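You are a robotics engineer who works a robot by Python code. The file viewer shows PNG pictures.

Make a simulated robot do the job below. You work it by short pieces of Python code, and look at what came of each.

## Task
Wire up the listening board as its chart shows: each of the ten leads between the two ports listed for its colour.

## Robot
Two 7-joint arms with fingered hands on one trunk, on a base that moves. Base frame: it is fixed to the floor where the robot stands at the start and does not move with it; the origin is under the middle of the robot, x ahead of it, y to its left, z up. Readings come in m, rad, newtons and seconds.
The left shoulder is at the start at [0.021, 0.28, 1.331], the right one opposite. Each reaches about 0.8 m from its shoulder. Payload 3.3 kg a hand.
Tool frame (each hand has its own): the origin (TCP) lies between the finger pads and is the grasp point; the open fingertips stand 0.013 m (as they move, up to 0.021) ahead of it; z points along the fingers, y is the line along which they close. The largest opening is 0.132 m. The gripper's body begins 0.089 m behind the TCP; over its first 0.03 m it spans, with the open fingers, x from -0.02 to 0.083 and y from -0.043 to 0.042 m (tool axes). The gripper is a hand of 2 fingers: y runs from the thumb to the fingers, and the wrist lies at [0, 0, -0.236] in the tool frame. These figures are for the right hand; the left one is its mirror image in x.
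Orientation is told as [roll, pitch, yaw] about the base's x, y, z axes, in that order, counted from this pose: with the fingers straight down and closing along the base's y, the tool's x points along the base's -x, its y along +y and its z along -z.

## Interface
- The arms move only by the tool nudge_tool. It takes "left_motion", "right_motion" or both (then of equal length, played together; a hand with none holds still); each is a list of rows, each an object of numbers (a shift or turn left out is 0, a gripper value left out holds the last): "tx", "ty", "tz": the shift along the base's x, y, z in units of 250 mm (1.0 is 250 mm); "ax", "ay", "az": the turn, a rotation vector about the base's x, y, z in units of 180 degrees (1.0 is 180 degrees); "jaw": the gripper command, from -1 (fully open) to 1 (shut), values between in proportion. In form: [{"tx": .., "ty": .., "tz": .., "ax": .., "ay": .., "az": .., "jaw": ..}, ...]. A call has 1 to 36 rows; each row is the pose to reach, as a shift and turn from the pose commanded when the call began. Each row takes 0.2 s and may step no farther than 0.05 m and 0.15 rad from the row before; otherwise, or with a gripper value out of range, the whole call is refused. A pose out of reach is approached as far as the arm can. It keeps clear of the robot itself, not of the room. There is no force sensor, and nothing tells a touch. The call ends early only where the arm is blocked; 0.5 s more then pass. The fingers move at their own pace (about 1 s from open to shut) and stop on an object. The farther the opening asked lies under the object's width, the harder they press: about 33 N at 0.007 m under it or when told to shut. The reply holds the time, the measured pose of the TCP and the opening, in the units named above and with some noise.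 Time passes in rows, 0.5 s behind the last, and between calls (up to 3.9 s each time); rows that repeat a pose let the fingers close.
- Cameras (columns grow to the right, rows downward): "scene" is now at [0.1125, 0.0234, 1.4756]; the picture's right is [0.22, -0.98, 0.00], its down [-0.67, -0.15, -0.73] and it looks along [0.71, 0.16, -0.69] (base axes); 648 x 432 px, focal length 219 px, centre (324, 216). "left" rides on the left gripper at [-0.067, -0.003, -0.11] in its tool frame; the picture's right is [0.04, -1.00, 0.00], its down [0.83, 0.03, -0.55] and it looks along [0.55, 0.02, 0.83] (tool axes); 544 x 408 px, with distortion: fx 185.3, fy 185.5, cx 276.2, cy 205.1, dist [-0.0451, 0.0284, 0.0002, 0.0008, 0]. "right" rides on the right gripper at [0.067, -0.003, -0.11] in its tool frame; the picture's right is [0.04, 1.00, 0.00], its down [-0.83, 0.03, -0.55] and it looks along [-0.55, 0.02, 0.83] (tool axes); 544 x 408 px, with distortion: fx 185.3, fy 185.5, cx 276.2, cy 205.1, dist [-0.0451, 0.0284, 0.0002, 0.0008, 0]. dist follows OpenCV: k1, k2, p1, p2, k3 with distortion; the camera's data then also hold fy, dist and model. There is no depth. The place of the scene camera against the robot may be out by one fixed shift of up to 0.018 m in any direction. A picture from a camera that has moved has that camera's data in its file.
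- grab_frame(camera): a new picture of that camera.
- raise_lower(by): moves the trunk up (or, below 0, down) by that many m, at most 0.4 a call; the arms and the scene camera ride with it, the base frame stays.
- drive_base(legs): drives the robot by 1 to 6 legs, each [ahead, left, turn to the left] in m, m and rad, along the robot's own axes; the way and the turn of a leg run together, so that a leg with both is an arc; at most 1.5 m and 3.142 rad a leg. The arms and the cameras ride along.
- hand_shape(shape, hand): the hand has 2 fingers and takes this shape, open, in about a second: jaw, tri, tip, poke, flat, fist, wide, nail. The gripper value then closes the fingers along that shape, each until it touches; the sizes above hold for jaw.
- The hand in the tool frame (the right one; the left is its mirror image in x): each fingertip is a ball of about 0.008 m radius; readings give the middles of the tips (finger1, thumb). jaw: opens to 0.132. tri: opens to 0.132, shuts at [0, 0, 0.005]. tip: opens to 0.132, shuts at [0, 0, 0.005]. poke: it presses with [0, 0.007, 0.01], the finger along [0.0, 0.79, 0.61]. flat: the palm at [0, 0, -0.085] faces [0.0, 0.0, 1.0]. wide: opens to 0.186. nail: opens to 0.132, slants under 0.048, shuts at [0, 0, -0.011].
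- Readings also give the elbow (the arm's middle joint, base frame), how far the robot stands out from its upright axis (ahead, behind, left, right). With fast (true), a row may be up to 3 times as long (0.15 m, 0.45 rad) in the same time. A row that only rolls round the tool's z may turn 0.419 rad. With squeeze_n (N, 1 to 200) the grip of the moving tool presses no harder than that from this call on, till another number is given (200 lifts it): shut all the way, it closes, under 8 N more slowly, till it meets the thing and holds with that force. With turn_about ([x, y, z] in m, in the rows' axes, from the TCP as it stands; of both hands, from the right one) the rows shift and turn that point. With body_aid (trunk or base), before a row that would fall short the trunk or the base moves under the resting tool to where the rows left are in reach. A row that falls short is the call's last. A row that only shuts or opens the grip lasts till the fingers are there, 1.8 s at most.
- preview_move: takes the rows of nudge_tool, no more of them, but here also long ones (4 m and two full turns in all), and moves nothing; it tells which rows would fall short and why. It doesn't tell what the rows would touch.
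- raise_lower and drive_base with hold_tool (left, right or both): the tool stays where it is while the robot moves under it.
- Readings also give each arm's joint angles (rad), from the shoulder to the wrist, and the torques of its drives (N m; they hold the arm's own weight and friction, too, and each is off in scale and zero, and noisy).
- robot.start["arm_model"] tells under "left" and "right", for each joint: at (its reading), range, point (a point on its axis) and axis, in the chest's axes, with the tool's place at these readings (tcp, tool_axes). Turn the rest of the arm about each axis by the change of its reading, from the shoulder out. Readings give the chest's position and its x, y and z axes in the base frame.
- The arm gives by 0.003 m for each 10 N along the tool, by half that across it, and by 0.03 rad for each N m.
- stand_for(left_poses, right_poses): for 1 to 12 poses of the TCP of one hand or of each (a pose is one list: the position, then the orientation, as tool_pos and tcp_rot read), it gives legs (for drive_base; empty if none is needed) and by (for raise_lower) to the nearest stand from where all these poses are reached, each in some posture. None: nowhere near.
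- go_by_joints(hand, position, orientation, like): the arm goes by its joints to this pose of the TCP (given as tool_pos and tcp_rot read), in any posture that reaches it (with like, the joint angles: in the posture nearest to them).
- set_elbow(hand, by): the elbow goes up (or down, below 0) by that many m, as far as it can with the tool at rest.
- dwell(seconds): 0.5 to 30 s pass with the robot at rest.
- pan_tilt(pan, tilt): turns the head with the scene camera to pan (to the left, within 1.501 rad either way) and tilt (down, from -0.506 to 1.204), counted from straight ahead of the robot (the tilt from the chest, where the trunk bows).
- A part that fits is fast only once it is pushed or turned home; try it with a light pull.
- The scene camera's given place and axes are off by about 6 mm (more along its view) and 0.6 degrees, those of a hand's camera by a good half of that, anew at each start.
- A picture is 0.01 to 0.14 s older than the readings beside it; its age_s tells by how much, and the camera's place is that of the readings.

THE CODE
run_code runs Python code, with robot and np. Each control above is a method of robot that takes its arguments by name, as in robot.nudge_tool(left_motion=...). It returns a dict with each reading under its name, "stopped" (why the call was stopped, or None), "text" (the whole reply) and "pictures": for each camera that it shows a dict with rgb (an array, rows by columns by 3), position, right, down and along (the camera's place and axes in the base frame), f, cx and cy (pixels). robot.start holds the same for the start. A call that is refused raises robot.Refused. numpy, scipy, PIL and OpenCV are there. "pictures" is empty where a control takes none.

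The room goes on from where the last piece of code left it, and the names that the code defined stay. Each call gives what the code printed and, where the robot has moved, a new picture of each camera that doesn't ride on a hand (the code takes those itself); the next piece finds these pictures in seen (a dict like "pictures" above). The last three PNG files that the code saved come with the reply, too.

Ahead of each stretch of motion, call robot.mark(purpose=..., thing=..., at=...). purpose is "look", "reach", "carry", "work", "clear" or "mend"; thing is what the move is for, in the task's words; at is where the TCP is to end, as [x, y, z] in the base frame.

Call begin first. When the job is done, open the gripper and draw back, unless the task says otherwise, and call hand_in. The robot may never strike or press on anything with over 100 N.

Request:
begin()

```text
The code runs in /workdir/runs/start0.
clock: 0.0
left_tool_pos: [0.2681, 0.2204, 1.3656]
left_tcp_rot: [-0.002, 0.002, -0.001]
left_finger_gap: 0.1319
left_shape: jaw
left_fingertips: [[0.0011, 0.0738, 0.0049], [-0.0006, -0.0758, 0.0045]]
left_joint angles: [2.96, 0.326, -2.157, 1.778, -1.461, 1.234, -2.044]
left_joint torques: [6.06, -0.04, 1.88, -3.56, 0.05, -0.04, 0.06]
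left_elbow: [0.0926, 0.3474, 1.6051]
right_tool_pos: [0.3358, -0.0832, 1.3837]
right_tcp_rot: [-0.002, 0.002, 0.0]
right_finger_gap: 0.1316
right_shape: jaw
right_fingertips: [[-0.0003, 0.0749, 0.0055], [0.0007, -0.074, 0.0058]]
right_joint angles: [2.848, -0.3, -2.494, 1.136, -1.232, 1.623, 1.044]
right_joint torques: [11.03, 9.41, -0.56, -2.88, 0.02, 0.16, -0.11]
right_elbow: [0.1192, -0.18, 1.5857]
trunk travel left (down, up): [-0.612, 0.148]
robot x, y, heading: [-0.0018, 0.0032, -0.001]
stands out: [0.385, 0.28, 0.42, 0.344]
chest position: [0.0037, 0.0019, 1.3303]
chest axes: [[1.0, 0.0, -0.0064], [0.0, 1.0, -0.0009], [0.0064, 0.0009, 1.0]]
head pan, tilt: [0.222, 0.754]
at 0 s; pictures: scene
```

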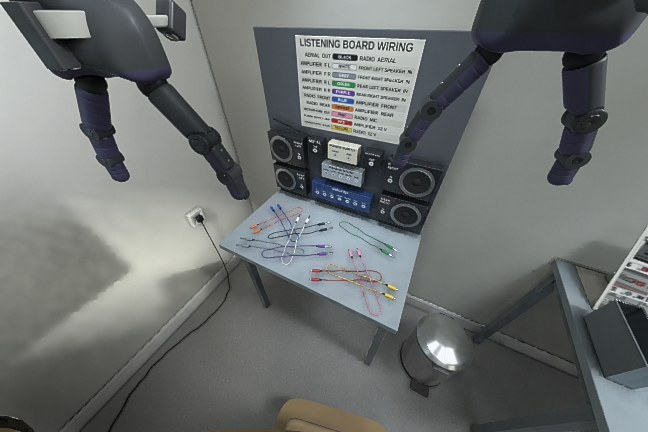

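```python
import numpy as np, cv2, json
from PIL import Image
s=robot.start
print(s.keys())
for k,v in s.items():
    if k not in('pictures','text'): print(k,v)
p=s['pictures']['scene']
print({k:v for k,v in p.items() if k!='rgb'})
im=Image.fromarray(p['rgb'])
im.crop((210,20,480,340)).resize((1080,1280),Image.LANCZOS).save('a.png')
for c in ['left','right']:
    r=robot.grab_frame(camera=c)
    q=r['pictures'][c]
    print({k:v for k,v in q.items() if k!='rgb'})
    Image.fromarray(q['rgb']).resize((1088,816),Image.LANCZOS).save(c+'.png')
```

```text
dict_keys(['stopped', 'text', 'clock', 'left_tool_pos', 'left_tcp_rot', 'left_finger_gap', 'left_shape', 'left_fingertips', 'left_joint angles', 'left_joint torques', 'left_elbow', 'right_tool_pos', 'right_tcp_rot', 'right_finger_gap', 'right_shape', 'right_fingertips', 'right_joint angles', 'right_joint torques', 'right_elbow', 'trunk travel left (down, up)', 'robot x, y, heading', 'stands out', 'chest position', 'chest axes', 'head pan, tilt', 'pictures', 'arm_model'])
stopped None
clock 0.0
left_tool_pos [0.2681, 0.2204, 1.3656]
left_tcp_rot [-0.002, 0.002, -0.001]
left_finger_gap 0.1319
left_shape jaw
left_fingertips [[0.0011, 0.0738, 0.0049], [-0.0006, -0.0758, 0.0045]]
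left_joint angles [2.96, 0.326, -2.157, 1.778, -1.461, 1.234, -2.044]
left_joint torques [6.06, -0.04, 1.88, -3.56, 0.05, -0.04, 0.06]
left_elbow [0.0926, 0.3474, 1.6051]
right_tool_pos [0.3358, -0.0832, 1.3837]
right_tcp_rot [-0.002, 0.002, 0.0]
right_finger_gap 0.1316
right_shape jaw
right_fingertips [[-0.0003, 0.0749, 0.0055], [0.0007, -0.074, 0.0058]]
right_joint angles [2.848, -0.3, -2.494, 1.136, -1.232, 1.623, 1.044]
right_joint torques [11.03, 9.41, -0.56, -2.88, 0.02, 0.16, -0.11]
right_elbow [0.1192, -0.18, 1.5857]
trunk travel left (down, up) [-0.612, 0.148]
robot x, y, heading [-0.0018, 0.0032, -0.001]
stands out [0.385, 0.28, 0.42, 0.344]
chest position [0.0037, 0.0019, 1.3303]
chest axes [[1.0, 0.0, -0.0064], [0.0, 1.0, -0.0009], [0.0064, 0.0009, 1.0]]
head pan, tilt [0.222, 0.754]
arm_model {'left': {'at': [2.96008, 0.32603, -2.15758, 1.77814, -1.46119, 1.23395, -2.04413], 'range': [[-1.15192, 2.96706], [-0.40143, 2.56563], [-2.56563, 2.56563], [0.03491, 2.51327], [-1.46608, 1.46608], [-2.00713, 2.00713], [-3.00197, 3.00197]], 'point': [[0.0168, 0.2129, 0.0011], [0.0168, 0.279, 0.0012], [0.0315, 0.3069, 0.0827], [0.0827, 0.3496, 0.2774], [0.1987, 0.188, 0.2977], [0.2584, 0.2184, 0.2748], [0.2588, 0.2184, 0.2198]], 'axis': [[0.0, -1.0, -0.0009], [-0.984, -0.0002, 0.1782], [-0.1688, -0.3194, -0.9325], [0.7878, 0.5248, -0.3224], [-0.2871, -0.1501, -0.9461], [-0.4555, 0.8902, -0.003], [-0.0075, -0.0004, 1.0]], 'slides': [False, False, False, False, False, False, False], 'tcp': [0.2602, 0.2185, 0.0384], 'tool_axes': [[-1.0, 0.0003, -0.0075], [0.0003, 1.0, 0.0004], [0.0075, 0.0004, -1.0]]}, 'right': {'at': [2.84925, -0.30089, -2.49408, 1.13603, -1.23185, 1.62281, 1.04283], 'range': [[-1.15192, 2.96706], [-0.40143, 2.56563], [-2.56563, 2.56563], [0.03491, 2.51327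], [-1.46608, 1.46608], [-2.00713, 2.00713], [-3.00197, 3.00197]], 'point': [[0.0168, -0.2154, 0.0007], [0.0168, -0.2815, 0.0007], [0.0406, -0.2557, 0.0806], [0.1165, -0.1791, 0.256], [0.2659, -0.0502, 0.2889], [0.3269, -0.0858, 0.2931], [0.3273, -0.0858, 0.2381]], 'axis': [[0.0, -1.0, -0.0009], [0.9582, 0.0003, -0.286], [0.2731, 0.2955, 0.9155], [-0.6456, 0.7618, -0.0533], [-0.0527, 0.0253, 0.9983], [0.5038, 0.8638, 0.0047], [0.0077, 0.001, -1.0]], 'slides': [False, False, False, False, False, False, False], 'tcp': [0.3287, -0.0856, 0.0567], 'tool_axes': [[-1.0, 0.0001, -0.0077], [0.0001, 1.0, 0.001], [0.0077, 0.001, -1.0]]}}
{'position': array([0.1125, 0.0234, 1.4756]), 'right': array([ 2.195e-01, -9.756e-01,  4.000e-04]), 'down': array([-0.6692, -0.1509, -0.7276]), 'along': array([ 0.7099,  0.1594, -0.686 ]), 'f': 219.0, 'cx': 324.0, 'cy': 216.0, 'age_s': 0.039}
{'position': array([0.3348, 0.2173, 1.476 ]), 'right': array([-4.230e-02, -9.991e-01,  7.000e-04]), 'down': array([-0.8309,  0.0356,  0.5553]), 'along': array([-0.5548,  0.0229, -0.8317]), 'f': 185.3, 'cx': 276.2, 'cy': 205.1, 'fy': 185.5, 'dist': array([-0.0451,  0.0284,  0.0002,  0.0008,  0.    ]), 'model': 'radial', 'age_s': 0.045}
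{'position': array([ 0.2696, -0.0854,  1.4922]), 'right': array([-0.0418,  0.9992, -0.001 ]), 'down': array([0.8329, 0.0354, 0.5523]), 'along': array([ 0.5519,  0.0223, -0.8336]), 'f': 185.3, 'cx': 276.2, 'cy': 205.1, 'fy': 185.5, 'dist': array([-0.0451,  0.0284,  0.0002,  0.0008,  0.    ]), 'model': 'radial', 'age_s': 0.037}
at 0 s; pictures: a.png, left.png, right.png
```

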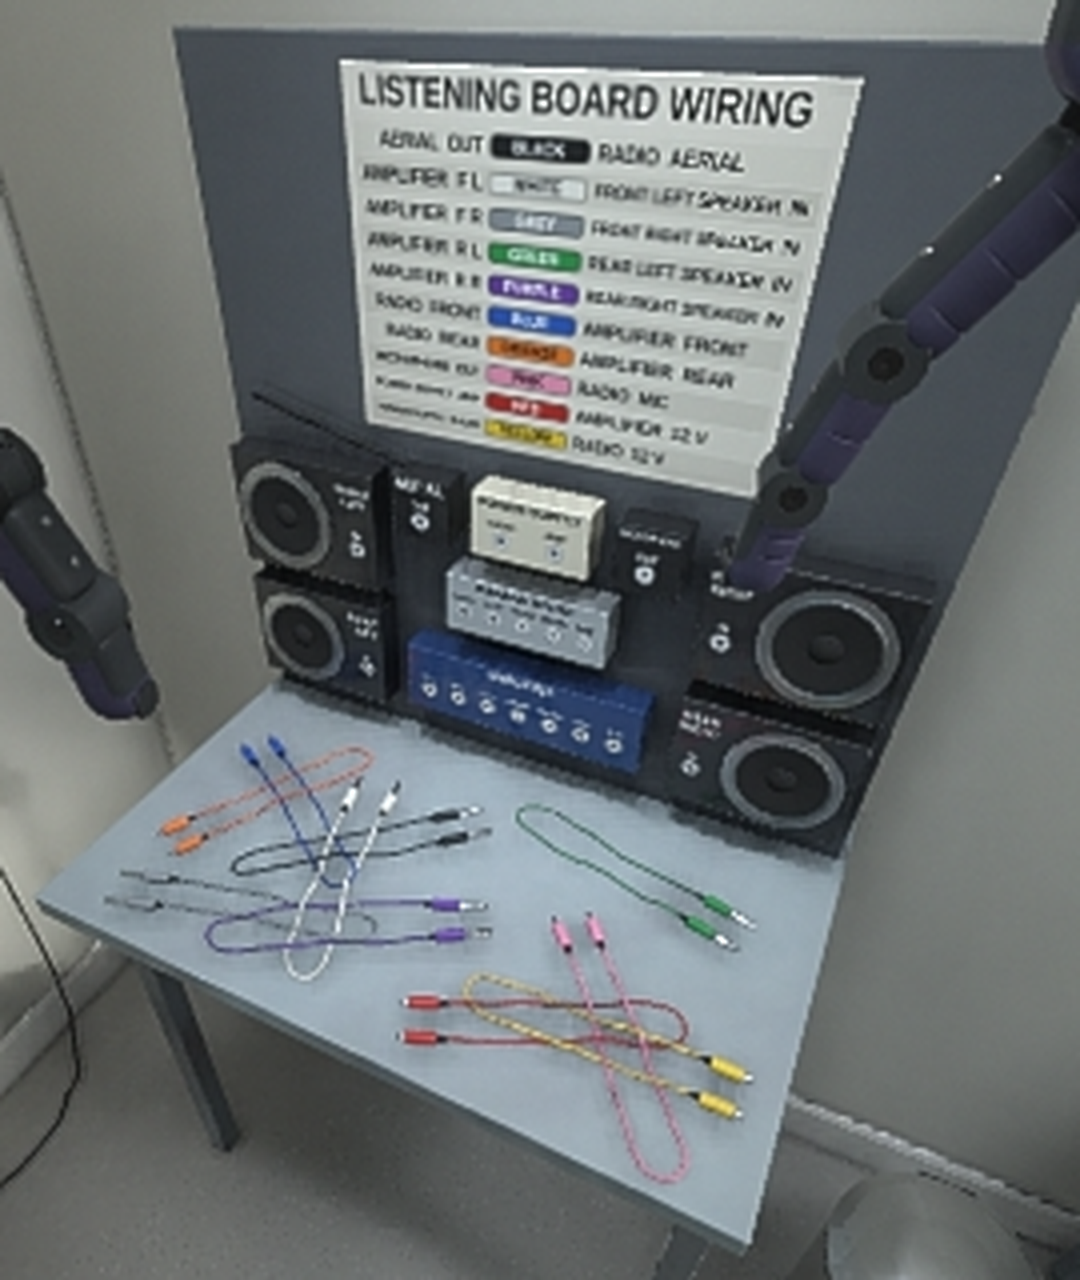

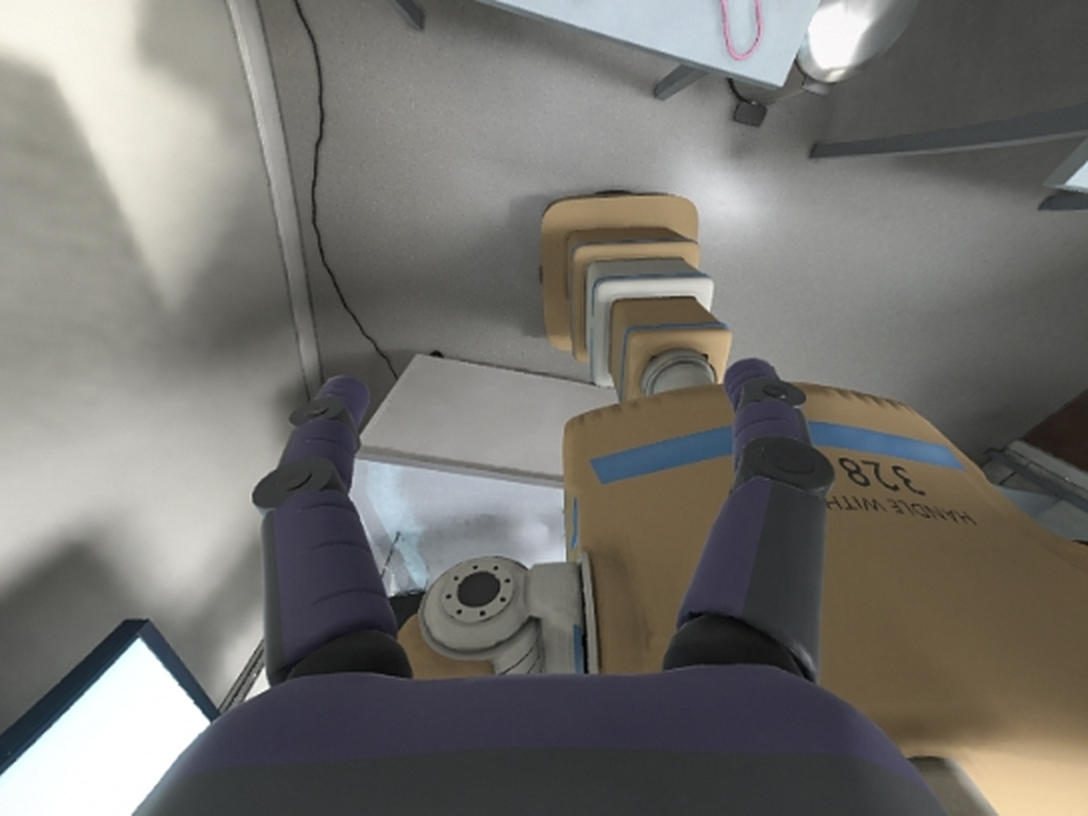

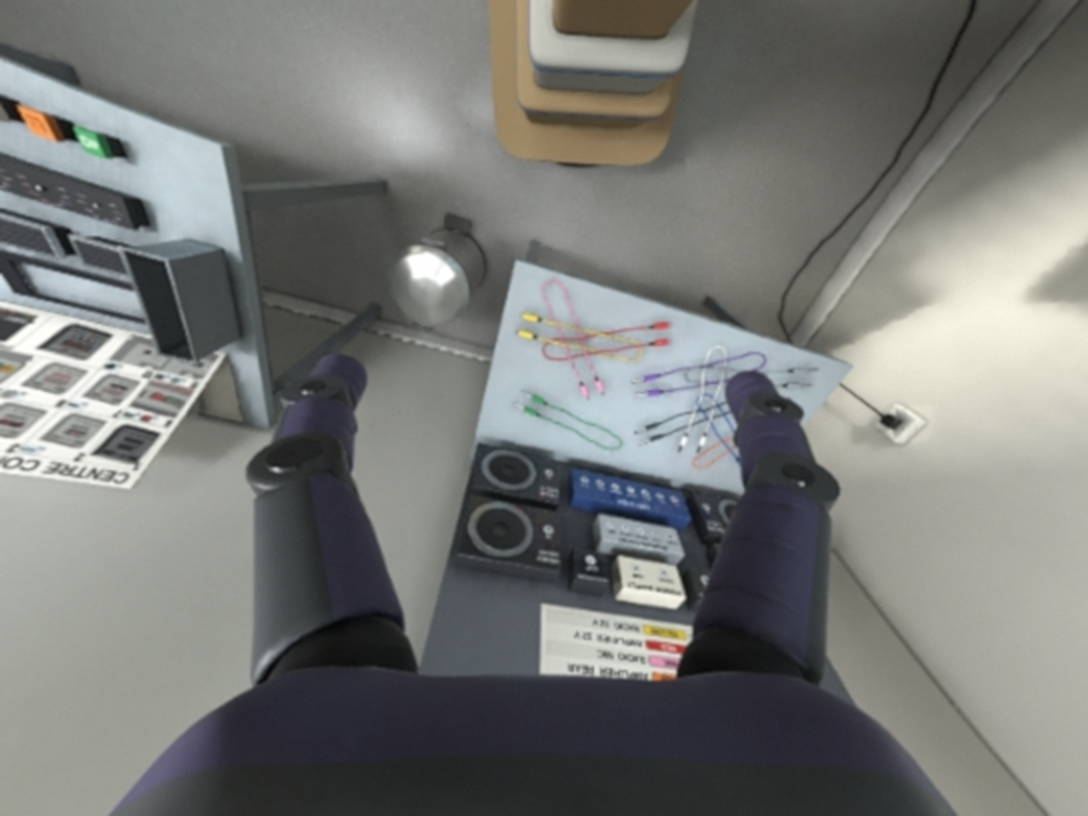

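```python
import numpy as np, cv2
from scipy.spatial.transform import Rotation as Rot
np.set_printoptions(precision=4,suppress=True,linewidth=150)
def Kmat(p): return np.array([[p['f'],0,p['cx']],[0,p.get('fy',p['f']),p['cy']],[0,0,1.]])
def Rcam(p):
    R=np.array([p['right'],p['down'],p['along']]).T
    U,_,Vt=np.linalg.svd(R); return U@Vt
def ray(p,uv):
    d=p.get('dist')
    pts=np.array(uv,float).reshape(-1,1,2)
    n=cv2.undistortPoints(pts,Kmat(p),None if d is None else np.array(d,float)).reshape(-1,2)
    v=np.c_[n,np.ones(len(n))]@Rcam(p).T
    v/=np.linalg.norm(v,axis=1)[:,None]
    return v[0] if np.ndim(uv)==1 else v
def proj(p,X):
    X=np.array(X,float); Xc=(X.reshape(-1,3)-p['position'])@Rcam(p)
    d=p.get('dist')
    uv,_=cv2.projectPoints(Xc.reshape(-1,1,3),np.zeros(3),np.zeros(3),Kmat(p),None if d is None else np.array(d,float))
    uv=uv.reshape(-1,2)
    return uv[0] if X.ndim==1 else uv
def tri(obs):
    A=np.zeros((3,3));b=np.zeros(3)
    for p,uv in obs:
        d=ray(p,uv);M=np.eye(3)-np.outer(d,d);A+=M;b+=M@p['position']
    X=np.linalg.solve(A,b)
    return X,[float(np.linalg.norm(proj(p,X)-uv)) for p,uv in obs]
def onplane(p,uv,n,d0):
    r=ray(p,uv);n=np.array(n,float)
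    t=(d0-n@p['position'])/(r@n)
    return p['position']+(t[:,None]*r if r.ndim==2 else t*r)
def onz(p,uv,z): return onplane(p,uv,[0,0,1],z)
def grab(c): return robot.grab_frame(camera=c)['pictures'][c]
def crop(p,box,k,name,grid=True,step=10):
    rgb=p['rgb'] if isinstance(p,dict) else p
    x0,y0,x1,y1=box
    im=np.array(Image.fromarray(np.clip(rgb,0,255).astype(np.uint8)).crop(box).resize(((x1-x0)*k,(y1-y0)*k),Image.BICUBIC))
    if grid:
        for x in range((x0//step+1)*step,x1,step):
            X=int((x-x0+.5)*k); cv2.line(im,(X,0),(X,8),(255,255,0),1)
            if (x//step)%2==0: cv2.putText(im,str(x),(X-12,20),0,0.4,(255,255,0),1)
        for y in range((y0//step+1)*step,y1,step):
            Y=int((y-y0+.5)*k); cv2.line(im,(0,Y),(8,Y),(255,255,0),1)
            if (y//step)%2==0: cv2.putText(im,str(y),(10,Y+4),0,0.4,(255,255,0),1)
    Image.fromarray(im).save(name); return im
S0=robot.start['pictures']['scene']; R0=grab('right')
sc=lambda X,Y:np.array([210+X/4-.5,20+Y/4-.5]); rc=lambda X,Y:np.array([X/2-.5,Y/2-.5])
for n,a,b in [('FR',sc(750,1243),rc(516,262)),('FL',sc(40,905),rc(851,364)),('BR',sc(838,855),rc(476,441)),
  ('mic',sc(645,574),rc(590,561)),('FRspk',sc(720,641),rc(548,531)),('RRspk',sc(690,766),rc(548,473)),('amp7',sc(613,745),rc(585,481)),('amp1',sc(429,690),rc(675,499)),('psuR',sc(554,553),rc(635,569)),('chartBR',sc(755,497),rc(541,604)),('pinkloop',sc(665,1180),rc(553,281))]:
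    print(n,*tri([(S0,a),(R0,b)]))
```

```text
FR [ 0.4368 -0.1582  0.6807] [0.3432366776552905, 0.25109275200565245]
FL [0.6105 0.6094 0.726 ] [1.802636042274827, 1.8642646782040504]
BR [ 0.919  -0.274   0.6777] [0.4159193834123056, 0.34263274478365663]
mic [0.9537 0.016  1.0152] [1.6447152010562514, 1.7130556833622907]
FRspk [ 0.9442 -0.0734  0.95  ] [1.3142236381237966, 1.2878888535163324]
RRspk [ 0.935  -0.0745  0.7756] [0.6373018296101156, 0.5823471183088331]
amp7 [0.9491 0.021  0.7825] [1.281638403614492, 1.2130676595287044]
amp1 [0.9808 0.2599 0.8052] [1.5238226784201998, 1.5502768045676143]
psuR [0.9735 0.1143 1.0178] [1.7336954982219335, 1.8633987344454572]
chartBR [ 1.0136 -0.0828  1.0798] [1.0852834269134655, 1.145667383319343]
pinkloop [ 0.4666 -0.0809  0.7007] [0.8228102706299799, 0.633510738469009]
at 0 s; pictures: none, as the robot has not moved
```

```python
for z in (0.68,0.70,0.72):
    P=[onz(S0,u,z) for u in (sc(750,1243),sc(40,905),sc(838,855),sc(280,683))]
    e=P[1]-P[0]
    print(z,P,np.linalg.norm(e),np.arctan2(e[0],e[1]), np.arctan2(*(P[2]-P[0])[[1,0]]),np.linalg.norm(P[2]-P[0]))
print('feet',onz(S0,(367,363),0),onz(S0,(267,307),0),onz(R0,rc(536,243),0),onz(R0,rc(708,299),0))
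print('base front',[onz(S0,(330,403),z) for z in (0.2,0.25,0.3)],[onz(R0,rc(585,163),z) for z in (0.2,0.25,0.3)])
print('bin',onz(S0,(420,392),0),onz(R0,rc(458,222),0))
fr=[grab('scene')['rgb'].astype(float) for i in range(12)]
avg=np.mean(fr,0);print(np.std(fr,0).mean())
crop(avg,(290,30,430,145),8,'a.png',False)
crop(avg,(265,130,435,235),7,'b.png',False)
crop(avg,(230,195,410,320),7,'c.png',False)
```

```text
0.68 [array([ 0.4366, -0.1592,  0.68  ]), array([0.6337, 0.636 , 0.68  ]), array([ 0.918 , -0.2717,  0.68  ]), array([1.0981, 0.5207, 0.68  ])] 0.8192222554259455 0.24300750961270193 -0.22965714318507946 0.49447260841190477
0.7 [array([ 0.4284, -0.1546,  0.7   ]), array([0.6206, 0.6206, 0.7   ]), array([ 0.8978, -0.2643,  0.7   ]), array([1.0734, 0.5082, 0.7   ])] 0.798628433017048 0.24300750961270187 -0.22965714318507946 0.48204242720496904
0.72 [array([ 0.4203, -0.15  ,  0.72  ]), array([0.6075, 0.6052, 0.72  ]), array([ 0.8775, -0.2569,  0.72  ]), array([1.0486, 0.4957, 0.72  ])] 0.7780346106081505 0.24300750961270198 -0.22965714318507954 0.46961224599803336
feet [ 0.4943 -0.1442  0.    ] [0.6719 0.5469 0.    ] [ 0.5072 -0.1423  0.    ] [0.6862 0.5576 0.    ]
base front [array([0.2535, 0.0272, 0.2   ]), array([0.248, 0.027, 0.25 ]), array([0.2424, 0.0269, 0.3   ])] [array([0.2509, 0.0048, 0.2   ]), array([0.2516, 0.0013, 0.25  ]), array([ 0.2523, -0.0022,  0.3   ])]
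bin [ 0.4241 -0.429   0.    ] [ 0.4465 -0.4279  0.    ]
0.7163293729491891
at 0 s; pictures: a.png, b.png, c.png
```

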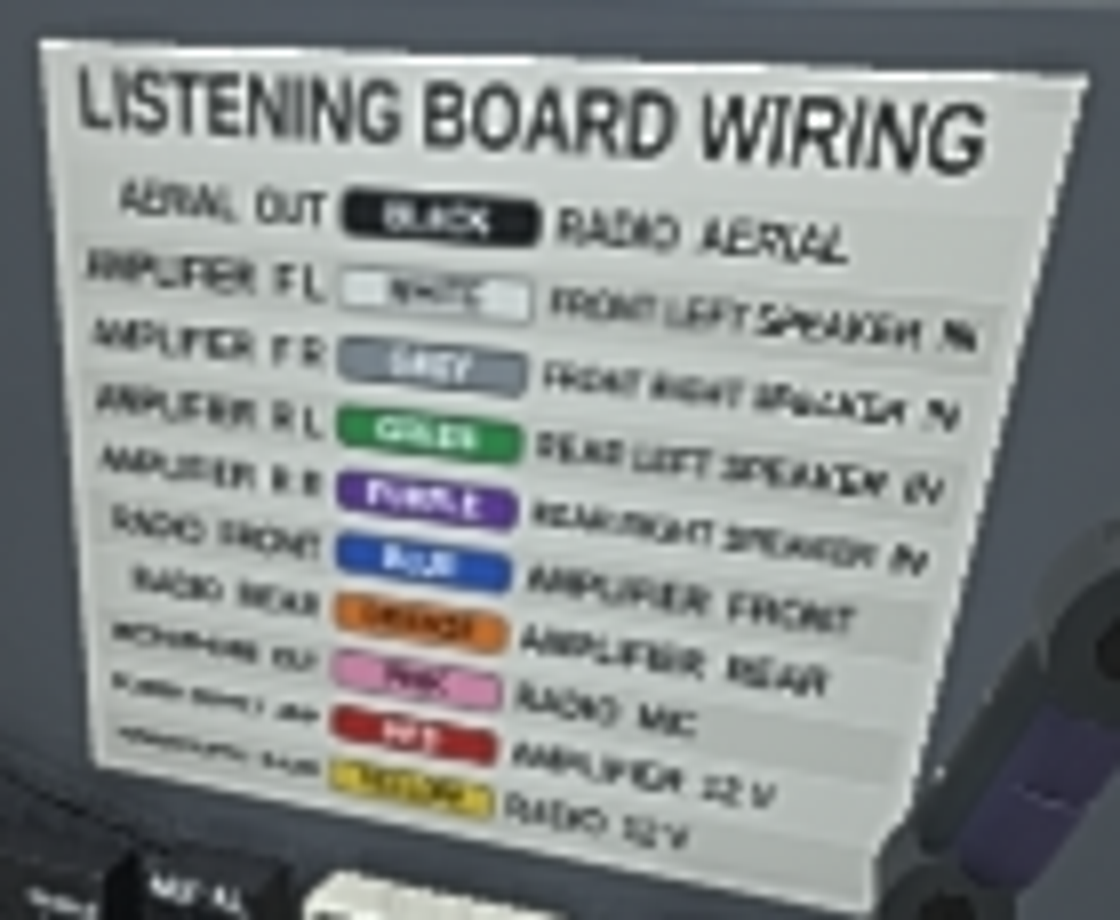

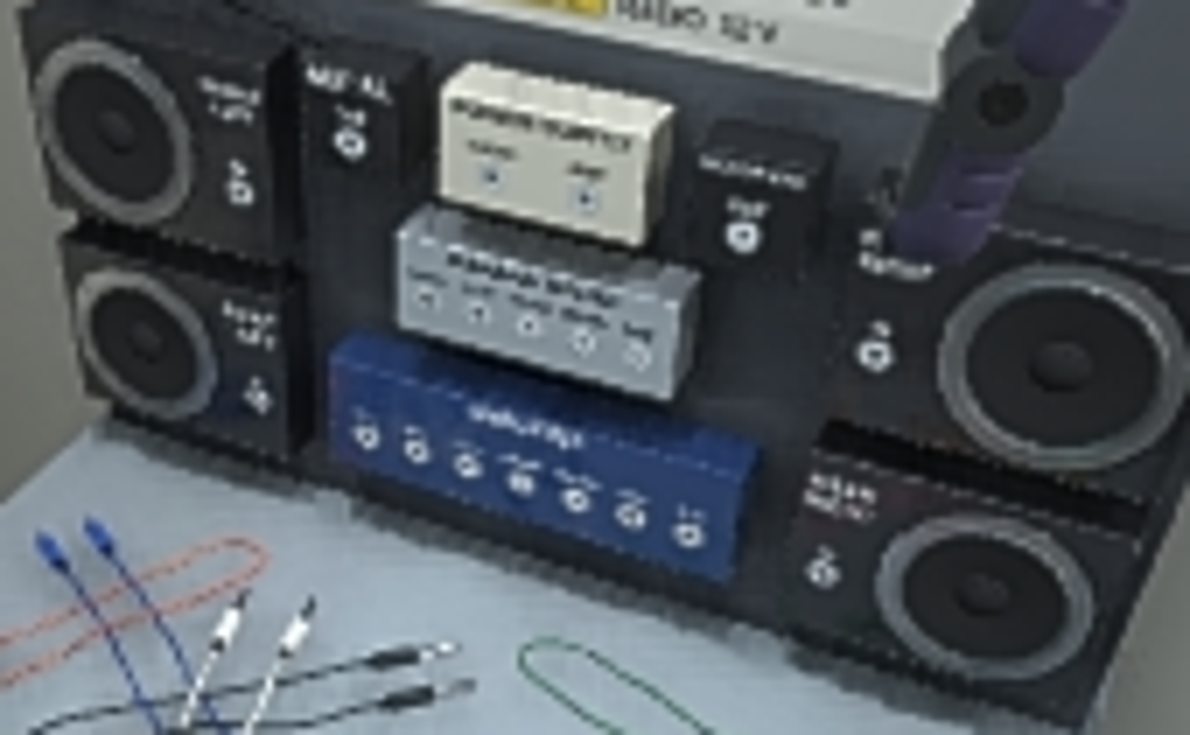

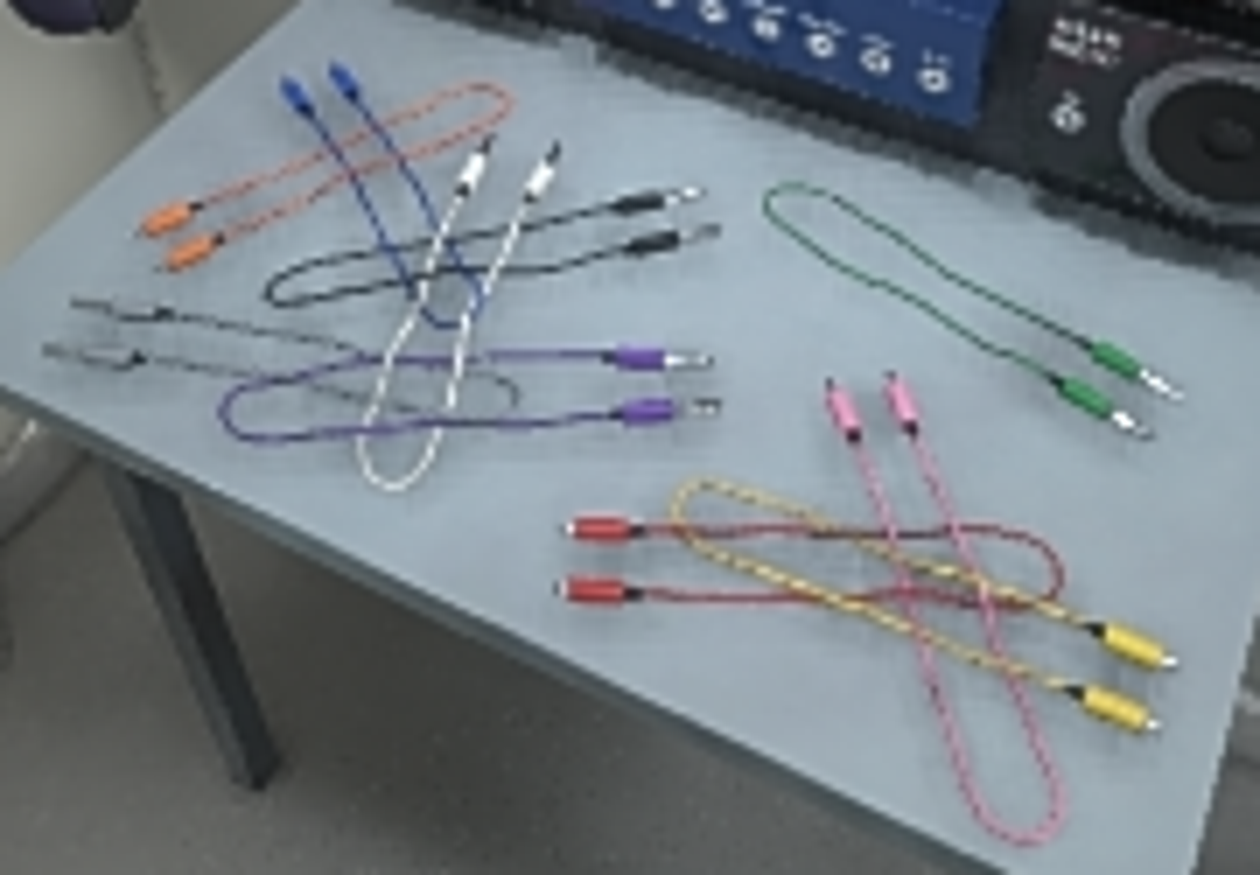

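```python
import time
AM=robot.start['arm_model']
def rodr(a,t):
    K=np.array([[0,-a[2],a[1]],[a[2],0,-a[0]],[-a[1],a[0],0]])
    return np.eye(3)+np.sin(t)*K+(1-np.cos(t))*K@K
class Arm:
    def __init__(s,m):
        s.q0=np.array(m['at']);s.P=np.array(m['point']);s.A=np.array(m['axis']);s.A/=np.linalg.norm(s.A,axis=1)[:,None]
        s.tcp=np.array(m['tcp']);R=np.array(m['tool_axes']).T;U,_,V=np.linalg.svd(R);s.R=U@V;s.lim=np.array(m['range'])
    def fk(s,q,full=False):
        R=np.eye(3);t=np.zeros(3);Ps=[];As=[]
        for i in range(7):
            Ps.append(R@s.P[i]+t);As.append(R@s.A[i])
            Ri=rodr(s.A[i],q[i]-s.q0[i]);t=t+R@(s.P[i]-Ri@s.P[i]);R=R@Ri
        p=R@s.tcp+t
        if full: return p,R@s.R,np.array(Ps),np.array(As)
        return p,R@s.R
    def ik(s,p,R,q,it=60,m=0.03):
        q=np.array(q,float)
        for k in range(it):
            pc,Rc,Ps,As=s.fk(q,True)
            e=np.r_[p-pc,0.3*Rot.from_matrix(R@Rc.T).as_rotvec()]
            if np.linalg.norm(e)<2e-4: break
            J=np.vstack([np.cross(As,pc-Ps).T,0.3*As.T])
            dq=J.T@np.linalg.solve(J@J.T+4e-4*np.eye(6),e)
            blk=((q<=s.lim[:,0]+m+1e-6)&(dq<0))|((q>=s.lim[:,1]-m-1e-6)&(dq>0))
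            if blk.any():
                J[:,blk]=0;dq=J.T@np.linalg.solve(J@J.T+4e-4*np.eye(6),e)
            n=np.abs(dq).max()
            if n>0.4:dq*=0.4/n
            q=np.clip(q+dq,s.lim[:,0]+m,s.lim[:,1]-m)
        return q,np.linalg.norm(e)
ARM={h:Arm(AM[h]) for h in('left','right')}
for h in ARM:
    p,R,Ps,As=ARM[h].fk(np.zeros(7),True);print(h,p,'\n',R,'\n',Ps,'\n',As)
# table frame
HD=-0.235; U_=np.array([np.cos(HD),np.sin(HD),0]);V_=np.array([-np.sin(HD),np.cos(HD),0]);O_=np.array([0.5245,0.233,0.70])
toT=lambda X:np.array([(X-O_)@U_,(X-O_)@V_,X[2]-O_[2]])
cc=lambda X,Y:np.array([230+X/7-.5,195+Y/7-.5])
pl={'red':[((630,530),(570,528)),((628,592),(568,590))],'yellow':[((1105,635),(1162,658)),((1085,697),(1145,720))],'pink':[((850,428),(835,392)),((908,420),(895,385))],
'green':[((1095,349),(1138,372)),((1062,386),(1108,412))],'purple':[((618,357),(666,359)),((625,412),(675,408))],'black':[((620,205),(663,198)),((635,246),(680,239))],
'white':[((466,185),(482,155)),((533,195),(548,165))],'blue':[((305,105),(288,82)),((352,92),(338,70))],'orange':[((190,212),(145,228)),((215,245),(168,262))],'grey':[((155,312),(112,306)),((130,358),(85,354))]}
PL0={}
for c,v in pl.items():
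    PL0[c]=[]
    for a,b in v:
        A=toT(onz(S0,cc(*a),0.707));B=toT(onz(S0,cc(*b),0.707));d=B-A
        PL0[c].append(((A+B)/2,np.arctan2(d[1],d[0])));print(c,(A+B)/2,round(np.degrees(np.arctan2(d[1],d[0]))),round(np.linalg.norm(d),3))
bc=lambda X,Y:np.array([265+X/7-.5,130+Y/7-.5])
po={'FL':(240,192),'RL':(258,398),'aer':(350,142),'psR':(490,176),'psA':(585,198),'mic':(743,236),'FR':(875,352),'RR':(823,571),'r1':(428,300),'r5':(636,355),'a1':(366,436),'a4':(521,480),'a7':(688,533)}
for k,v in po.items(): print(k,toT(onplane(S0,bc(*v),U_,U_@O_+0.46)))
```

```text
left [ 0.0189  0.2797 -0.7953] 
 [[-0.      1.      0.0025]
 [ 1.      0.      0.0008]
 [ 0.0008  0.0025 -1.    ]] 
 [[ 0.0168  0.2129  0.0011]
 [ 0.0168  0.279   0.0011]
 [ 0.0171  0.2791 -0.0863]
 [ 0.0459  0.2793 -0.29  ]
 [ 0.0181  0.2794 -0.488 ]
 [ 0.0183  0.2795 -0.5588]
 [ 0.0184  0.2796 -0.6139]] 
 [[ 0.     -1.     -0.0009]
 [ 1.     -0.      0.0024]
 [-0.0024 -0.0008  1.    ]
 [ 0.     -1.     -0.0008]
 [ 1.     -0.0001  0.0024]
 [-0.0001 -1.     -0.0007]
 [-0.0025 -0.0008  1.    ]]
right [ 0.0188 -0.2808 -0.7958] 
 [[-0.      1.      0.0026]
 [ 1.      0.      0.0007]
 [ 0.0007  0.0026 -1.    ]] 
 [[ 0.0168 -0.2154  0.0007]
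 [ 0.0168 -0.2815  0.0006]
 [ 0.0171 -0.2814 -0.0867]
 [ 0.0459 -0.2812 -0.2906]
 [ 0.0181 -0.2811 -0.4887]
 [ 0.0182 -0.281  -0.5594]
 [ 0.0183 -0.2809 -0.6144]] 
 [[ 0.     -1.     -0.0009]
 [-1.      0.     -0.0023]
 [ 0.0023  0.0008 -1.    ]
 [ 0.     -1.     -0.0008]
 [-1.     -0.0001 -0.0024]
 [ 0.0001 -1.     -0.0008]
 [ 0.0026  0.0007 -1.    ]]
red [ 0.0775 -0.0497  0.007 ] 114 0.035
red [ 0.0415 -0.0674  0.007 ] 114 0.034
yellow [ 0.1401 -0.3447  0.007 ] -90 0.031
yellow [ 0.1005 -0.3444  0.007 ] -88 0.032
pink [ 0.2192 -0.1447  0.007 ] 40 0.028
pink [ 0.2408 -0.1756  0.007 ] 37 0.028
green [ 0.3328 -0.2875  0.007 ] -102 0.03
green [ 0.2938 -0.2774  0.007 ] -103 0.032
purple [ 0.201  -0.0148  0.007 ] -67 0.031
purple [ 0.1665 -0.0378  0.007 ] -58 0.031
black [0.3267 0.0487 0.007 ] -51 0.031
black [0.2962 0.021  0.007 ] -52 0.032
white [0.3022 0.1715 0.007 ] 10 0.032
white [0.3144 0.1234 0.007 ] 10 0.032
blue [0.3144 0.3363 0.007 ] 60 0.032
blue [0.3428 0.3116 0.007 ] 56 0.03
orange [0.1648 0.3371 0.007 ] 145 0.032
orange [0.1468 0.3017 0.007 ] 145 0.033
grey [0.0901 0.3042 0.007 ] 106 0.03
grey [0.0517 0.2928 0.007 ] 110 0.03
FL [0.46   0.234  0.2582]
RL [0.46   0.2337 0.0853]
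aer [0.46   0.1463 0.3144]
psR [0.46   0.0473 0.3134]
psA [ 0.46   -0.0164  0.3135]
mic [ 0.46   -0.1166  0.3127]
FR [ 0.46   -0.2065  0.2579]
RR [ 0.46   -0.2075  0.0823]
r1 [0.46   0.0898 0.212 ]
r5 [ 0.46   -0.06    0.2121]
a1 [0.46   0.1406 0.08  ]
a4 [0.46   0.0144 0.0825]
a7 [ 0.46   -0.1122  0.08  ]
at 0 s; pictures: none, as the robot has not moved
```

```python
def toolR(h,psi,al):
    z=np.array([np.cos(al)*np.cos(psi),np.cos(al)*np.sin(psi),-np.sin(al)])
    up=np.array([np.sin(al)*np.cos(psi),np.sin(al)*np.sin(psi),np.cos(al)])
    x=-up if h=='right' else up
    return np.array([x,np.cross(z,x),z]).T
rng=np.random.default_rng(0)
def margin(h,q):
    a=ARM[h];return np.minimum(q-a.lim[:,0],a.lim[:,1]-q)
def sols(h,p,R,n=14):
    a=ARM[h];out=[]
    for i in range(n):
        q=np.array([rng.uniform(-.3,2.2),rng.uniform(0,1.6),rng.uniform(-1.8,1.8),rng.uniform(.5,2),0,rng.uniform(-1.5,1.5),rng.uniform(-2.5,2.5)])
        q,e=a.ik(p,R,q,40)
        if e<1e-3: out.append(q)
    return out
ports0={'FL':(0.44,.234,.258),'RL':(0.44,.234,.085),'aer':(.44,.146,.314),'ps':(.44,.015,.314),'mic':(.44,-.117,.314),'FR':(.44,-.207,.258),'RR':(.44,-.207,.082),'r3':(.44,.015,.212),'a1':(.44,.14,.08),'a4':(.44,.015,.08),'a7':(.44,-.112,.08)}
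t0=time.time()
al=np.radians(55)
for (su,sv,sh) in [(-0.19,0.015,0.45)]:
    print('stand',su,sv,sh)
    items=[(k,np.array(v),0) for k,v in ports0.items()]+[(c,v[0][0],v[0][1]) for c,v in PL0.items()]
    for k,p,psi in items:
        line=f'{k:7s}'
        for h in('left','right'):
            S=sols(h,p-np.array([su,sv,sh]),toolR(h,psi,al))
            if S:
                q=max(S,key=lambda q:margin(h,q).min());line+=f' {h[0]} {len(S):2d} {margin(h,q).min():.2f} {np.round(q,1)}'.ljust(55)
            else: line+=f' {h[0]} --'.ljust(55)
        print(line)
print(time.time()-t0)
L0=grab('left')
for nm,uv in [('sec1',(600,115)),('sec2',(600,88)),('sec3',(610,38))]:
    print(nm,[onz(R0,rc(*uv),z) for z in (0.45,0.6,0.8,1.0)])
for nm,uv in [('sec1',(632,229)),('sec1t',(632,240)),('sec2',(645,260)),('sec2t',(650,276)),('sec3',(655,298)),('sec3t',(680,323))]:
    print(nm,[onz(L0,rc(*uv),z) for z in (0.3,0.45,0.6,0.8,1.0)])
```

```text
stand -0.19 0.015 0.45
FL      l  7 0.35 [ 1.  -0.1 -0.2  1.3  0.1 -1.6 -1.5]         r --                                                  
RL      l  8 0.67 [ 1.   0.3 -0.9  0.9 -0.8 -0.8 -0.2]         r --                                                  
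aer     l  8 0.29 [ 1.4 -0.1 -0.2  0.8 -1.2 -1.5 -0.2]         r --                                                  
ps      l --                                                   r --                                                  
mic     l --                                                   r 11 0.24 [ 1.2 -0.2 -0.1  1.  -0.8 -1.7 -0.6]        
FR      l --                                                   r  9 0.36 [ 1.  -0.  -0.   1.2 -0.7 -1.6 -0.9]        
RR      l --                                                   r 12 0.68 [ 1.4  0.3 -1.7  0.9 -0.8 -0.4  0.5]        
r3      l 10 0.03 [ 1.3 -0.4 -0.6  0.5 -0.3 -1.2 -0.6]         r --                                                  
a1      l  5 0.43 [ 1.1  0.  -0.9  0.7 -0.6 -0.9 -0.2]         r --                                                  
a4      l --                                                   r --                                                  
a7      l --                                                   r 13 0.43 [ 1.1  0.  -1.   0.7 -0.7 -0.9 -0.1]        
red     l --                                                   r  5 0.48 [ 1.   0.5 -1.5  1.7 -1.  -0.  -1. ]        
yellow  l --                                                   r --                                                  
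pink    l --                                                   r  7 0.69 [ 0.9  0.8 -1.6  1.8 -0.5 -0.6 -0.1]        
green   l --                                                   r --                                                  
purple  l  8 0.61 [ 1.2  0.2 -1.9  1.5 -0.5 -0.3 -0.1]         r --                                                  
black   l  9 0.60 [ 1.1  0.2 -1.7  1.1 -0.6 -0.2 -0.2]         r --                                                  
white   l  7 0.66 [ 0.5  0.3 -0.9  1.5 -0.2 -1.3 -0.3]         r --                                                  
blue    l 11 0.52 [ 0.6  0.1 -0.8  1.   0.9 -1.5 -0.8]         r --                                                  
orange  l  9 0.21 [ 1.3 -0.1  2.4  0.5  1.2  1.1 -1. ]         r --                                                  
grey    l  1 0.03 [ 1.4  0.  -2.3  1.5 -1.4  0.  -2.9]         r --                                                  
16.0397686958313
sec1 [array([0.1636, 0.0128, 0.45  ]), array([ 0.1789, -0.0013,  0.6   ]), array([ 0.1992, -0.0202,  0.8   ]), array([ 0.2195, -0.039 ,  1.    ])]
sec2 [array([0.1181, 0.0076, 0.45  ]), array([ 0.1399, -0.0058,  0.6   ]), array([ 0.169 , -0.0236,  0.8   ]), array([ 0.198 , -0.0415,  1.    ])]
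sec3 [array([0.0415, 0.0191, 0.45  ]), array([0.0743, 0.0041, 0.6   ]), array([ 0.1181, -0.016 ,  0.8   ]), array([ 0.1619, -0.036 ,  1.    ])]
sec1 [array([ 0.174 , -0.0044,  0.3   ]), array([0.1945, 0.0239, 0.45  ]), array([0.215 , 0.0522, 0.6   ]), array([0.2424, 0.0899, 0.8   ]), array([0.2697, 0.1276, 1.    ])]
sec1t [array([ 0.1443, -0.0065,  0.3   ]), array([0.1686, 0.0221, 0.45  ]), array([0.1929, 0.0506, 0.6   ]), array([0.2253, 0.0887, 0.8   ]), array([0.2577, 0.1267, 1.    ])]
sec2 [array([ 0.0866, -0.0497,  0.3   ]), array([ 0.1182, -0.0157,  0.45  ]), array([0.1499, 0.0184, 0.6   ]), array([0.1921, 0.0638, 0.8   ]), array([0.2343, 0.1092, 1.    ])]
sec2t [array([ 0.0387, -0.0694,  0.3   ]), array([ 0.0765, -0.0329,  0.45  ]), array([0.1142, 0.0037, 0.6   ]), array([0.1646, 0.0525, 0.8   ]), array([0.2149, 0.1012, 1.    ])]
sec3 [array([-0.0305, -0.0921,  0.3   ]), array([ 0.0161, -0.0526,  0.45  ]), array([ 0.0627, -0.0131,  0.6   ]), array([0.1248, 0.0395, 0.8   ]), array([0.1869, 0.0921, 1.    ])]
sec3t [array([-0.117, -0.184,  0.3  ]), array([-0.0594, -0.1328,  0.45  ]), array([-0.0017, -0.0816,  0.6   ]), array([ 0.0751, -0.0134,  0.8   ]), array([0.1519, 0.0549, 1.    ])]
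at 0 s; pictures: none, as the robot has not moved
```

```python
LIM=np.array(AM['right']['range'])
def Rx(t):
    t=np.asarray(t,float);c,s=np.cos(t),np.sin(t);o=np.ones_like(t);z=0*o
    return np.stack([np.stack([o,z,z],-1),np.stack([z,c,-s],-1),np.stack([z,s,c],-1)],-2)
def Ry(t):
    t=np.asarray(t,float);c,s=np.cos(t),np.sin(t);o=np.ones_like(t);z=0*o
    return np.stack([np.stack([c,z,s],-1),np.stack([z,o,z],-1),np.stack([-s,z,c],-1)],-2)
def Rz(t):
    t=np.asarray(t,float);c,s=np.cos(t),np.sin(t);o=np.ones_like(t);z=0*o
    return np.stack([np.stack([c,-s,z],-1),np.stack([s,c,z],-1),np.stack([z,z,o],-1)],-2)
wrap=lambda a:(a+np.pi)%(2*np.pi)-np.pi
SH=np.array([0.0168,0.2803,0.0009]);A1=np.array([0.0283,0,-0.2912]);A2=np.array([-0.0283,0,-0.198]);L56=0.0708;L6T=0.2364
RT0=np.array([[0,1,0],[1,0,0],[0,0,-1.]])
MY=np.diag([1,-1,1.]);MX=np.diag([-1,1,1.])
Q5=np.linspace(-1.45,1.45,59)
def aik(h,p,R,Q5=Q5):
    # chest frame; left arm geometry, right is mirrored
    if h=='right': p=MY@p;R=MY@R@MX; off=np.pi
    else: off=0
    W=p-L6T*R[:,2]; d=SH-W; D2=d@d
    R7=R@RT0.T
    if h=='right': R7=R7@Rz(np.pi)
    b=A2+np.stack([0*Q5,L56*np.sin(Q5),-L56*np.cos(Q5)],-1)
    # |A1+Ry(-q4)b|^2=D2
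    k=(D2-A1@A1-(b*b).sum(1))/2
    ca=A1[0]*b[:,0]+A1[2]*b[:,2]; sa=-A1[0]*b[:,2]+A1[2]*b[:,0]
    r=np.hypot(ca,sa);ok=np.abs(k)<=r
    if not ok.any(): return np.zeros((0,7)),np.zeros((0,3))
    q5=Q5[ok];b=b[ok];q4=np.arctan2(sa,ca)[ok]+np.arccos(k[ok]/r[ok])
    R45=Ry(-q4)@Rx(q5)
    s3=-(A1+np.einsum('nij,nj->ni',Ry(-q4),b)); s5=np.einsum('nji,nj->ni',R45,s3)
    s7=R7.T@d; rho=np.hypot(s7[0],s7[1]);ph=np.arctan2(s7[1],s7[0])
    ok=np.abs(s5[:,1])<=rho
    q4,q5,R45,s5=q4[ok],q5[ok],R45[ok],s5[ok]
    out=[];El=[]
    a=np.arcsin(s5[:,1]/max(rho,1e-9))
    for aa in (a,np.pi-a):
        q7=wrap(aa-ph);x6=rho*np.cos(aa)
        q6=wrap(np.arctan2(s5[:,2],s5[:,0])-np.arctan2(s7[2],x6))
        R3=R7@np.swapaxes(R45@Ry(-q6)@Rz(q7),1,2)
        E=SH+R3@A1
        for sg in(1,-1):
            s2=-R3[:,1,2];c2=sg*np.sqrt(np.clip(1-s2**2,0,1));q2=np.arctan2(s2,c2)
            q1=-np.arctan2(sg*R3[:,0,2],sg*R3[:,2,2]);q3=np.arctan2(sg*R3[:,1,0],sg*R3[:,1,1])
            out.append(np.stack([q1,q2,q3,q4,q5,q6,q7],-1));El.append(E)
    Q=np.concatenate(out);E=np.concatenate(El)
    if h=='right':E=E@MY
    ok=((Q>=LIM[:,0])&(Q<=LIM[:,1])).all(1)
    return Q[ok],E[ok]
for h in ARM:
    for t in range(3):
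        q=rng.uniform(LIM[:,0]*.6,LIM[:,1]*.6);q[3]=1.2
        p,R=ARM[h].fk(q);Q,E=aik(h,p,R,np.array([q[4]]))
        print(h,q,Q[np.argmin(np.abs(Q-q).sum(1))] if len(Q) else None)
```

```text
left [ 0.0311  0.3748 -0.2227  1.2     0.6527 -0.2404 -0.6185] [ 0.0325  0.3707 -0.2185  1.2039  0.6527 -0.2398 -0.626 ]
left [-0.5375  0.1573  0.3195  1.2     0.8292  1.194  -1.2925] [-0.5379  0.1563  0.3169  1.2055  0.8292  1.192  -1.2962]
left [-0.5668  0.5065 -0.7211  1.2    -0.6986 -0.0293  1.3574] [-0.5655  0.5044 -0.7192  1.2018 -0.6986 -0.0333  1.3573]
right [ 1.7456  0.3623 -0.3178  1.2    -0.2039  0.9765  1.0561] [ 1.747   0.3645 -0.3158  1.1995 -0.2039  0.9785 -2.0839]
right [ 0.7691  0.9323  0.6552  1.2    -0.2622  0.098  -0.7366] [ 0.7732  0.9345  0.6537  1.1922 -0.2622  0.1033  2.405 ]
right [ 0.01    0.9591 -0.2237  1.2    -0.4925 -0.576   1.315 ] [ 0.0137  0.9548 -0.2181  1.1928 -0.4925 -0.5734 -1.8357]
at 0 s; pictures: none, as the robot has not moved
```

```python
_aik=aik
def aik(h,p,R,Q5=Q5):
    if h=='right':
        Q,E=_aik('left',MY@p,MY@R@MX,Q5);return Q,E@MY
    return _aik('left',p,R,Q5)
q=np.array([.7,.5,-.6,1.2,.3,-.5,.4]);p,R=ARM['right'].fk(q);print(aik('right',p,R,np.array([.3]))[0])
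def boxd(P):
    c=np.array([0,0,-0.2]);hh=np.array([0.125,0.19,0.3]);return np.linalg.norm(np.maximum(np.abs(P-c)-hh,0),axis=-1)
def best(h,pT,RT,st,full=False):
    su,sv,yaw,sh=st;Rb=Rz(yaw)
    p=Rb.T@(np.array(pT)-np.array([su,sv,sh]));R=Rb.T@RT
    Q,E=aik(h,p,R)
    if len(Q)==0: return (-1,None) if full else -1
    m=np.minimum(Q-LIM[:,0],LIM[:,1]-Q);m[:,3]=np.minimum(m[:,3],(Q[:,3]-0.3));m=m.min(1)
    W=p-L6T*R[:,2]
    cl=np.minimum(np.minimum(boxd(E),boxd((E+W)/2)),boxd(W))
    m=np.minimum(m,(cl-0.05)*10)
    m=np.where((Q[:,2]<1.2)&(Q[:,5]<1.0),m,m-0.3)
    i=np.argmax(m)
    return (m[i],Q[i]) if full else m[i]
def baseok(st):
    su,sv,yaw,sh=st
    for leg in([0.055,0.36],[0.055,-0.35]):
        d=Rz(yaw)[:2,:2].T@(np.array(leg)-[su,sv])
        if np.linalg.norm(np.maximum(np.abs(d)-[0.26,0.22],0))<0.06: return False
    return su+0.15*abs(np.cos(yaw))+0.13*abs(np.sin(yaw))<-0.035
def search(h,plugs,ports,al=np.radians(57),top=6,svr=np.arange(-.45,.5,.05),yaws=np.radians([-45,-30,-15,0,15,30,45])):
    T=[(k,np.array(ports0[k]),toolR(h,0,al)) for k in ports]+[(c,PL0[c][i][0],toolR(h,PL0[c][i][1],al)) for c in plugs for i in(0,)]
    res=[]
    for su in(-.19,-.23,-.27,-.31):
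      for sv in svr:
        for yaw in yaws:
          for sh in(.35,.42,.5):
            st=(su,sv,yaw,sh)
            if not baseok(st):continue
            ms=[]
            for k,p,R in T:
                ms.append(best(h,p,R,st))
                if ms[-1]<0.0:break
            else: res.append((min(ms),st,ms))
    res.sort(key=lambda r:-r[0])
    print(h,[t[0] for t in T])
    for r in res[:top]:print('  ',round(r[0],2),np.round(r[1],2),np.round(r[2],2))
t0=time.time()
search('left',['green','white','purple','black','yellow'],['a7','aer','RL','FL','ps'])
search('left',['green','white','purple','black','yellow'],['RR','a7','aer','RL','FL','ps'])
search('right',['blue','orange','grey','red','pink'],['a1','a7','FR','mic','ps'])
search('right',['blue','orange','grey'],['a1','a7','FR'])
search('right',['red','pink'],['a1','a7','mic','ps'])
print(time.time()-t0)
```

```text
[[ 0.7059  0.5059 -0.6102  1.197   0.3    -0.499   0.4122]
 [ 1.4629  0.6885 -2.1479  1.197   0.3    -0.7848  1.6384]]
left ['a7', 'aer', 'RL', 'FL', 'ps', 'green', 'white', 'purple', 'black', 'yellow']
   0.51 [-0.27 -0.2  -0.79  0.5 ] [0.78 0.52 0.88 0.57 0.52 0.51 0.64 0.67 1.06 0.83]
   0.43 [-0.31 -0.25 -0.79  0.42] [0.57 0.47 0.63 0.61 0.43 0.62 0.75 0.63 0.85 0.58]
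   0.42 [-0.31 -0.2  -0.79  0.42] [0.57 0.47 0.82 0.57 0.42 0.52 0.68 0.52 0.86 0.69]
   0.38 [-0.27 -0.2  -0.79  0.42] [0.47 0.42 0.69 0.48 0.38 0.77 0.55 0.41 0.79 0.58]
   0.36 [-0.27 -0.25 -0.52  0.42] [0.63 0.47 0.68 0.62 0.36 0.36 0.74 0.57 1.05 0.73]
   0.36 [-0.27 -0.15 -0.79  0.42] [0.45 0.42 0.71 0.48 0.36 0.67 0.46 0.36 0.71 0.72]
left ['RR', 'a7', 'aer', 'RL', 'FL', 'ps', 'green', 'white', 'purple', 'black', 'yellow']
   0.51 [-0.27 -0.2  -0.79  0.5 ] [0.77 0.78 0.52 0.88 0.57 0.52 0.51 0.64 0.67 1.06 0.83]
   0.43 [-0.31 -0.25 -0.79  0.42] [0.59 0.57 0.47 0.63 0.61 0.43 0.62 0.75 0.63 0.85 0.58]
   0.42 [-0.31 -0.2  -0.79  0.42] [0.62 0.57 0.47 0.82 0.57 0.42 0.52 0.68 0.52 0.86 0.69]
   0.38 [-0.27 -0.2  -0.79  0.42] [0.47 0.47 0.42 0.69 0.48 0.38 0.77 0.55 0.41 0.79 0.58]
   0.36 [-0.27 -0.25 -0.52  0.42] [0.68 0.63 0.47 0.68 0.62 0.36 0.36 0.74 0.57 1.05 0.73]
   0.36 [-0.27 -0.15 -0.79  0.42] [0.52 0.45 0.42 0.71 0.48 0.36 0.67 0.46 0.36 0.71 0.72]
right ['a1', 'a7', 'FR', 'mic', 'ps', 'blue', 'orange', 'grey', 'red', 'pink']
   0.46 [-0.31  0.25  0.79  0.5 ] [0.87 0.85 0.7  0.59 0.56 0.94 0.6  0.73 0.46 0.57]
   0.42 [-0.27  0.15  0.79  0.5 ] [0.78 0.98 0.61 0.53 0.43 0.81 0.42 0.84 0.63 0.67]
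   0.42 [-0.31  0.25  0.79  0.42] [0.57 0.85 0.58 0.47 0.42 0.9  0.62 0.47 0.72 0.5 ]
   0.38 [-0.31  0.2   0.79  0.42] [0.59 0.88 0.57 0.46 0.38 0.87 0.61 0.57 0.58 0.67]
   0.37 [-0.27  0.2   0.79  0.42] [0.47 0.8  0.48 0.42 0.37 0.87 0.65 0.46 0.47 0.53]
   0.33 [-0.31  0.3   0.52  0.42] [0.77 0.7  0.45 0.44 0.33 0.87 0.46 0.65 0.87 0.85]
right ['a1', 'a7', 'FR', 'blue', 'orange', 'grey']
   0.6 [-0.31  0.25  0.79  0.5 ] [0.87 0.85 0.7  0.94 0.6  0.73]
   0.58 [-0.27  0.2   0.79  0.5 ] [0.77 0.83 0.58 0.99 0.65 0.72]
   0.57 [-0.31  0.2   0.79  0.42] [0.59 0.88 0.57 0.87 0.61 0.57]
   0.56 [-0.27  0.25  0.52  0.42] [0.64 0.72 0.61 0.82 0.56 0.61]
   0.52 [-0.23  0.2   0.52  0.42] [0.52 0.67 0.57 0.82 0.58 0.62]
   0.47 [-0.31  0.25  0.79  0.42] [0.57 0.85 0.58 0.9  0.62 0.47]
right ['a1', 'a7', 'mic', 'ps', 'red', 'pink']
   0.46 [-0.31  0.25  0.79  0.5 ] [0.87 0.85 0.59 0.56 0.46 0.57]
   0.45 [-0.31  0.15  0.79  0.5 ] [0.83 0.97 0.57 0.45 0.73 0.82]
   0.43 [-0.27  0.15  0.79  0.5 ] [0.78 0.98 0.53 0.43 0.63 0.67]
   0.42 [-0.31  0.25  0.79  0.42] [0.57 0.85 0.47 0.42 0.72 0.5 ]
   0.39 [-0.31  0.35  0.52  0.42] [0.76 0.49 0.4  0.39 0.88 0.89]
   0.38 [-0.31  0.2   0.79  0.42] [0.59 0.88 0.46 0.38 0.58 0.67]
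5.747964382171631
at 0 s; pictures: none, as the robot has not moved
```

```python
def T0(p,uv,z=0): return toT(onz(p,uv,z))[:2]
print('left wall',T0(R0,rc(1075,20)),T0(R0,rc(815,345)),T0(L0,rc(320,395)),T0(L0,rc(262,10)))
print('back wall',T0(R0,rc(480,348)),T0(R0,rc(270,292)))
print('cabinet foot',T0(L0,rc(437,354)),'cab top',[ (z,T0(L0,rc(417,355),z),T0(L0,rc(360,450),z),T0(L0,rc(590,385),z)) for z in(0.05,0.8)])
print('right table leg',T0(R0,rc(385,187)),T0(R0,rc(378,310)),'corner',T0(R0,rc(228,146),.75),T0(R0,rc(262,420),.75))
print('bin',T0(R0,rc(458,222)),T0(R0,rc(432,285),.3))
print('monitor',[(z,T0(L0,rc(145,620),z)) for z in(0.9,1.1,1.3)])
print('base corners',[onz(R0,rc(*u),.22) for u in [(497,150),(668,150)]],[onz(L0,rc(*u),.22) for u in [(543,205),(695,200),(548,345)]])
print('robot',toT(np.array([0,0,0.])))
```

```text
left wall [-0.8291  0.9083] [0.1303 0.9049] [-1.2681  0.85  ] [0.0073 0.7995]
back wall [ 0.548  -0.4978] [ 0.5357 -1.3627]
cabinet foot [-0.9506  0.3069] cab top [(0.05, array([-0.9451,  0.3782]), array([-1.5313,  0.6683]), array([-0.9477, -0.3749])), (0.8, array([-0.5432,  0.148 ]), array([-0.821 ,  0.2856]), array([-0.5443, -0.209 ]))]
right table leg [ 0.0358 -0.9234] [ 0.494  -0.9351] corner [-0.0567 -0.8935] [ 0.5235 -0.9264]
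bin [ 0.078  -0.6609] [ 0.2302 -0.6563]
monitor [(0.9, array([-1.5322,  0.9283])), (1.1, array([-1.0629,  0.5853])), (1.3, array([-0.5937,  0.2424]))]
base corners [array([ 0.2303, -0.2491,  0.22  ]), array([0.2099, 0.236 , 0.22  ])] [array([0.2401, 0.2519, 0.22  ]), array([ 0.2356, -0.2021,  0.22  ]), array([-0.2126,  0.2593,  0.22  ])]
robot [-0.4558 -0.3487 -0.7   ]
at 0 s; pictures: none, as the robot has not moved
```

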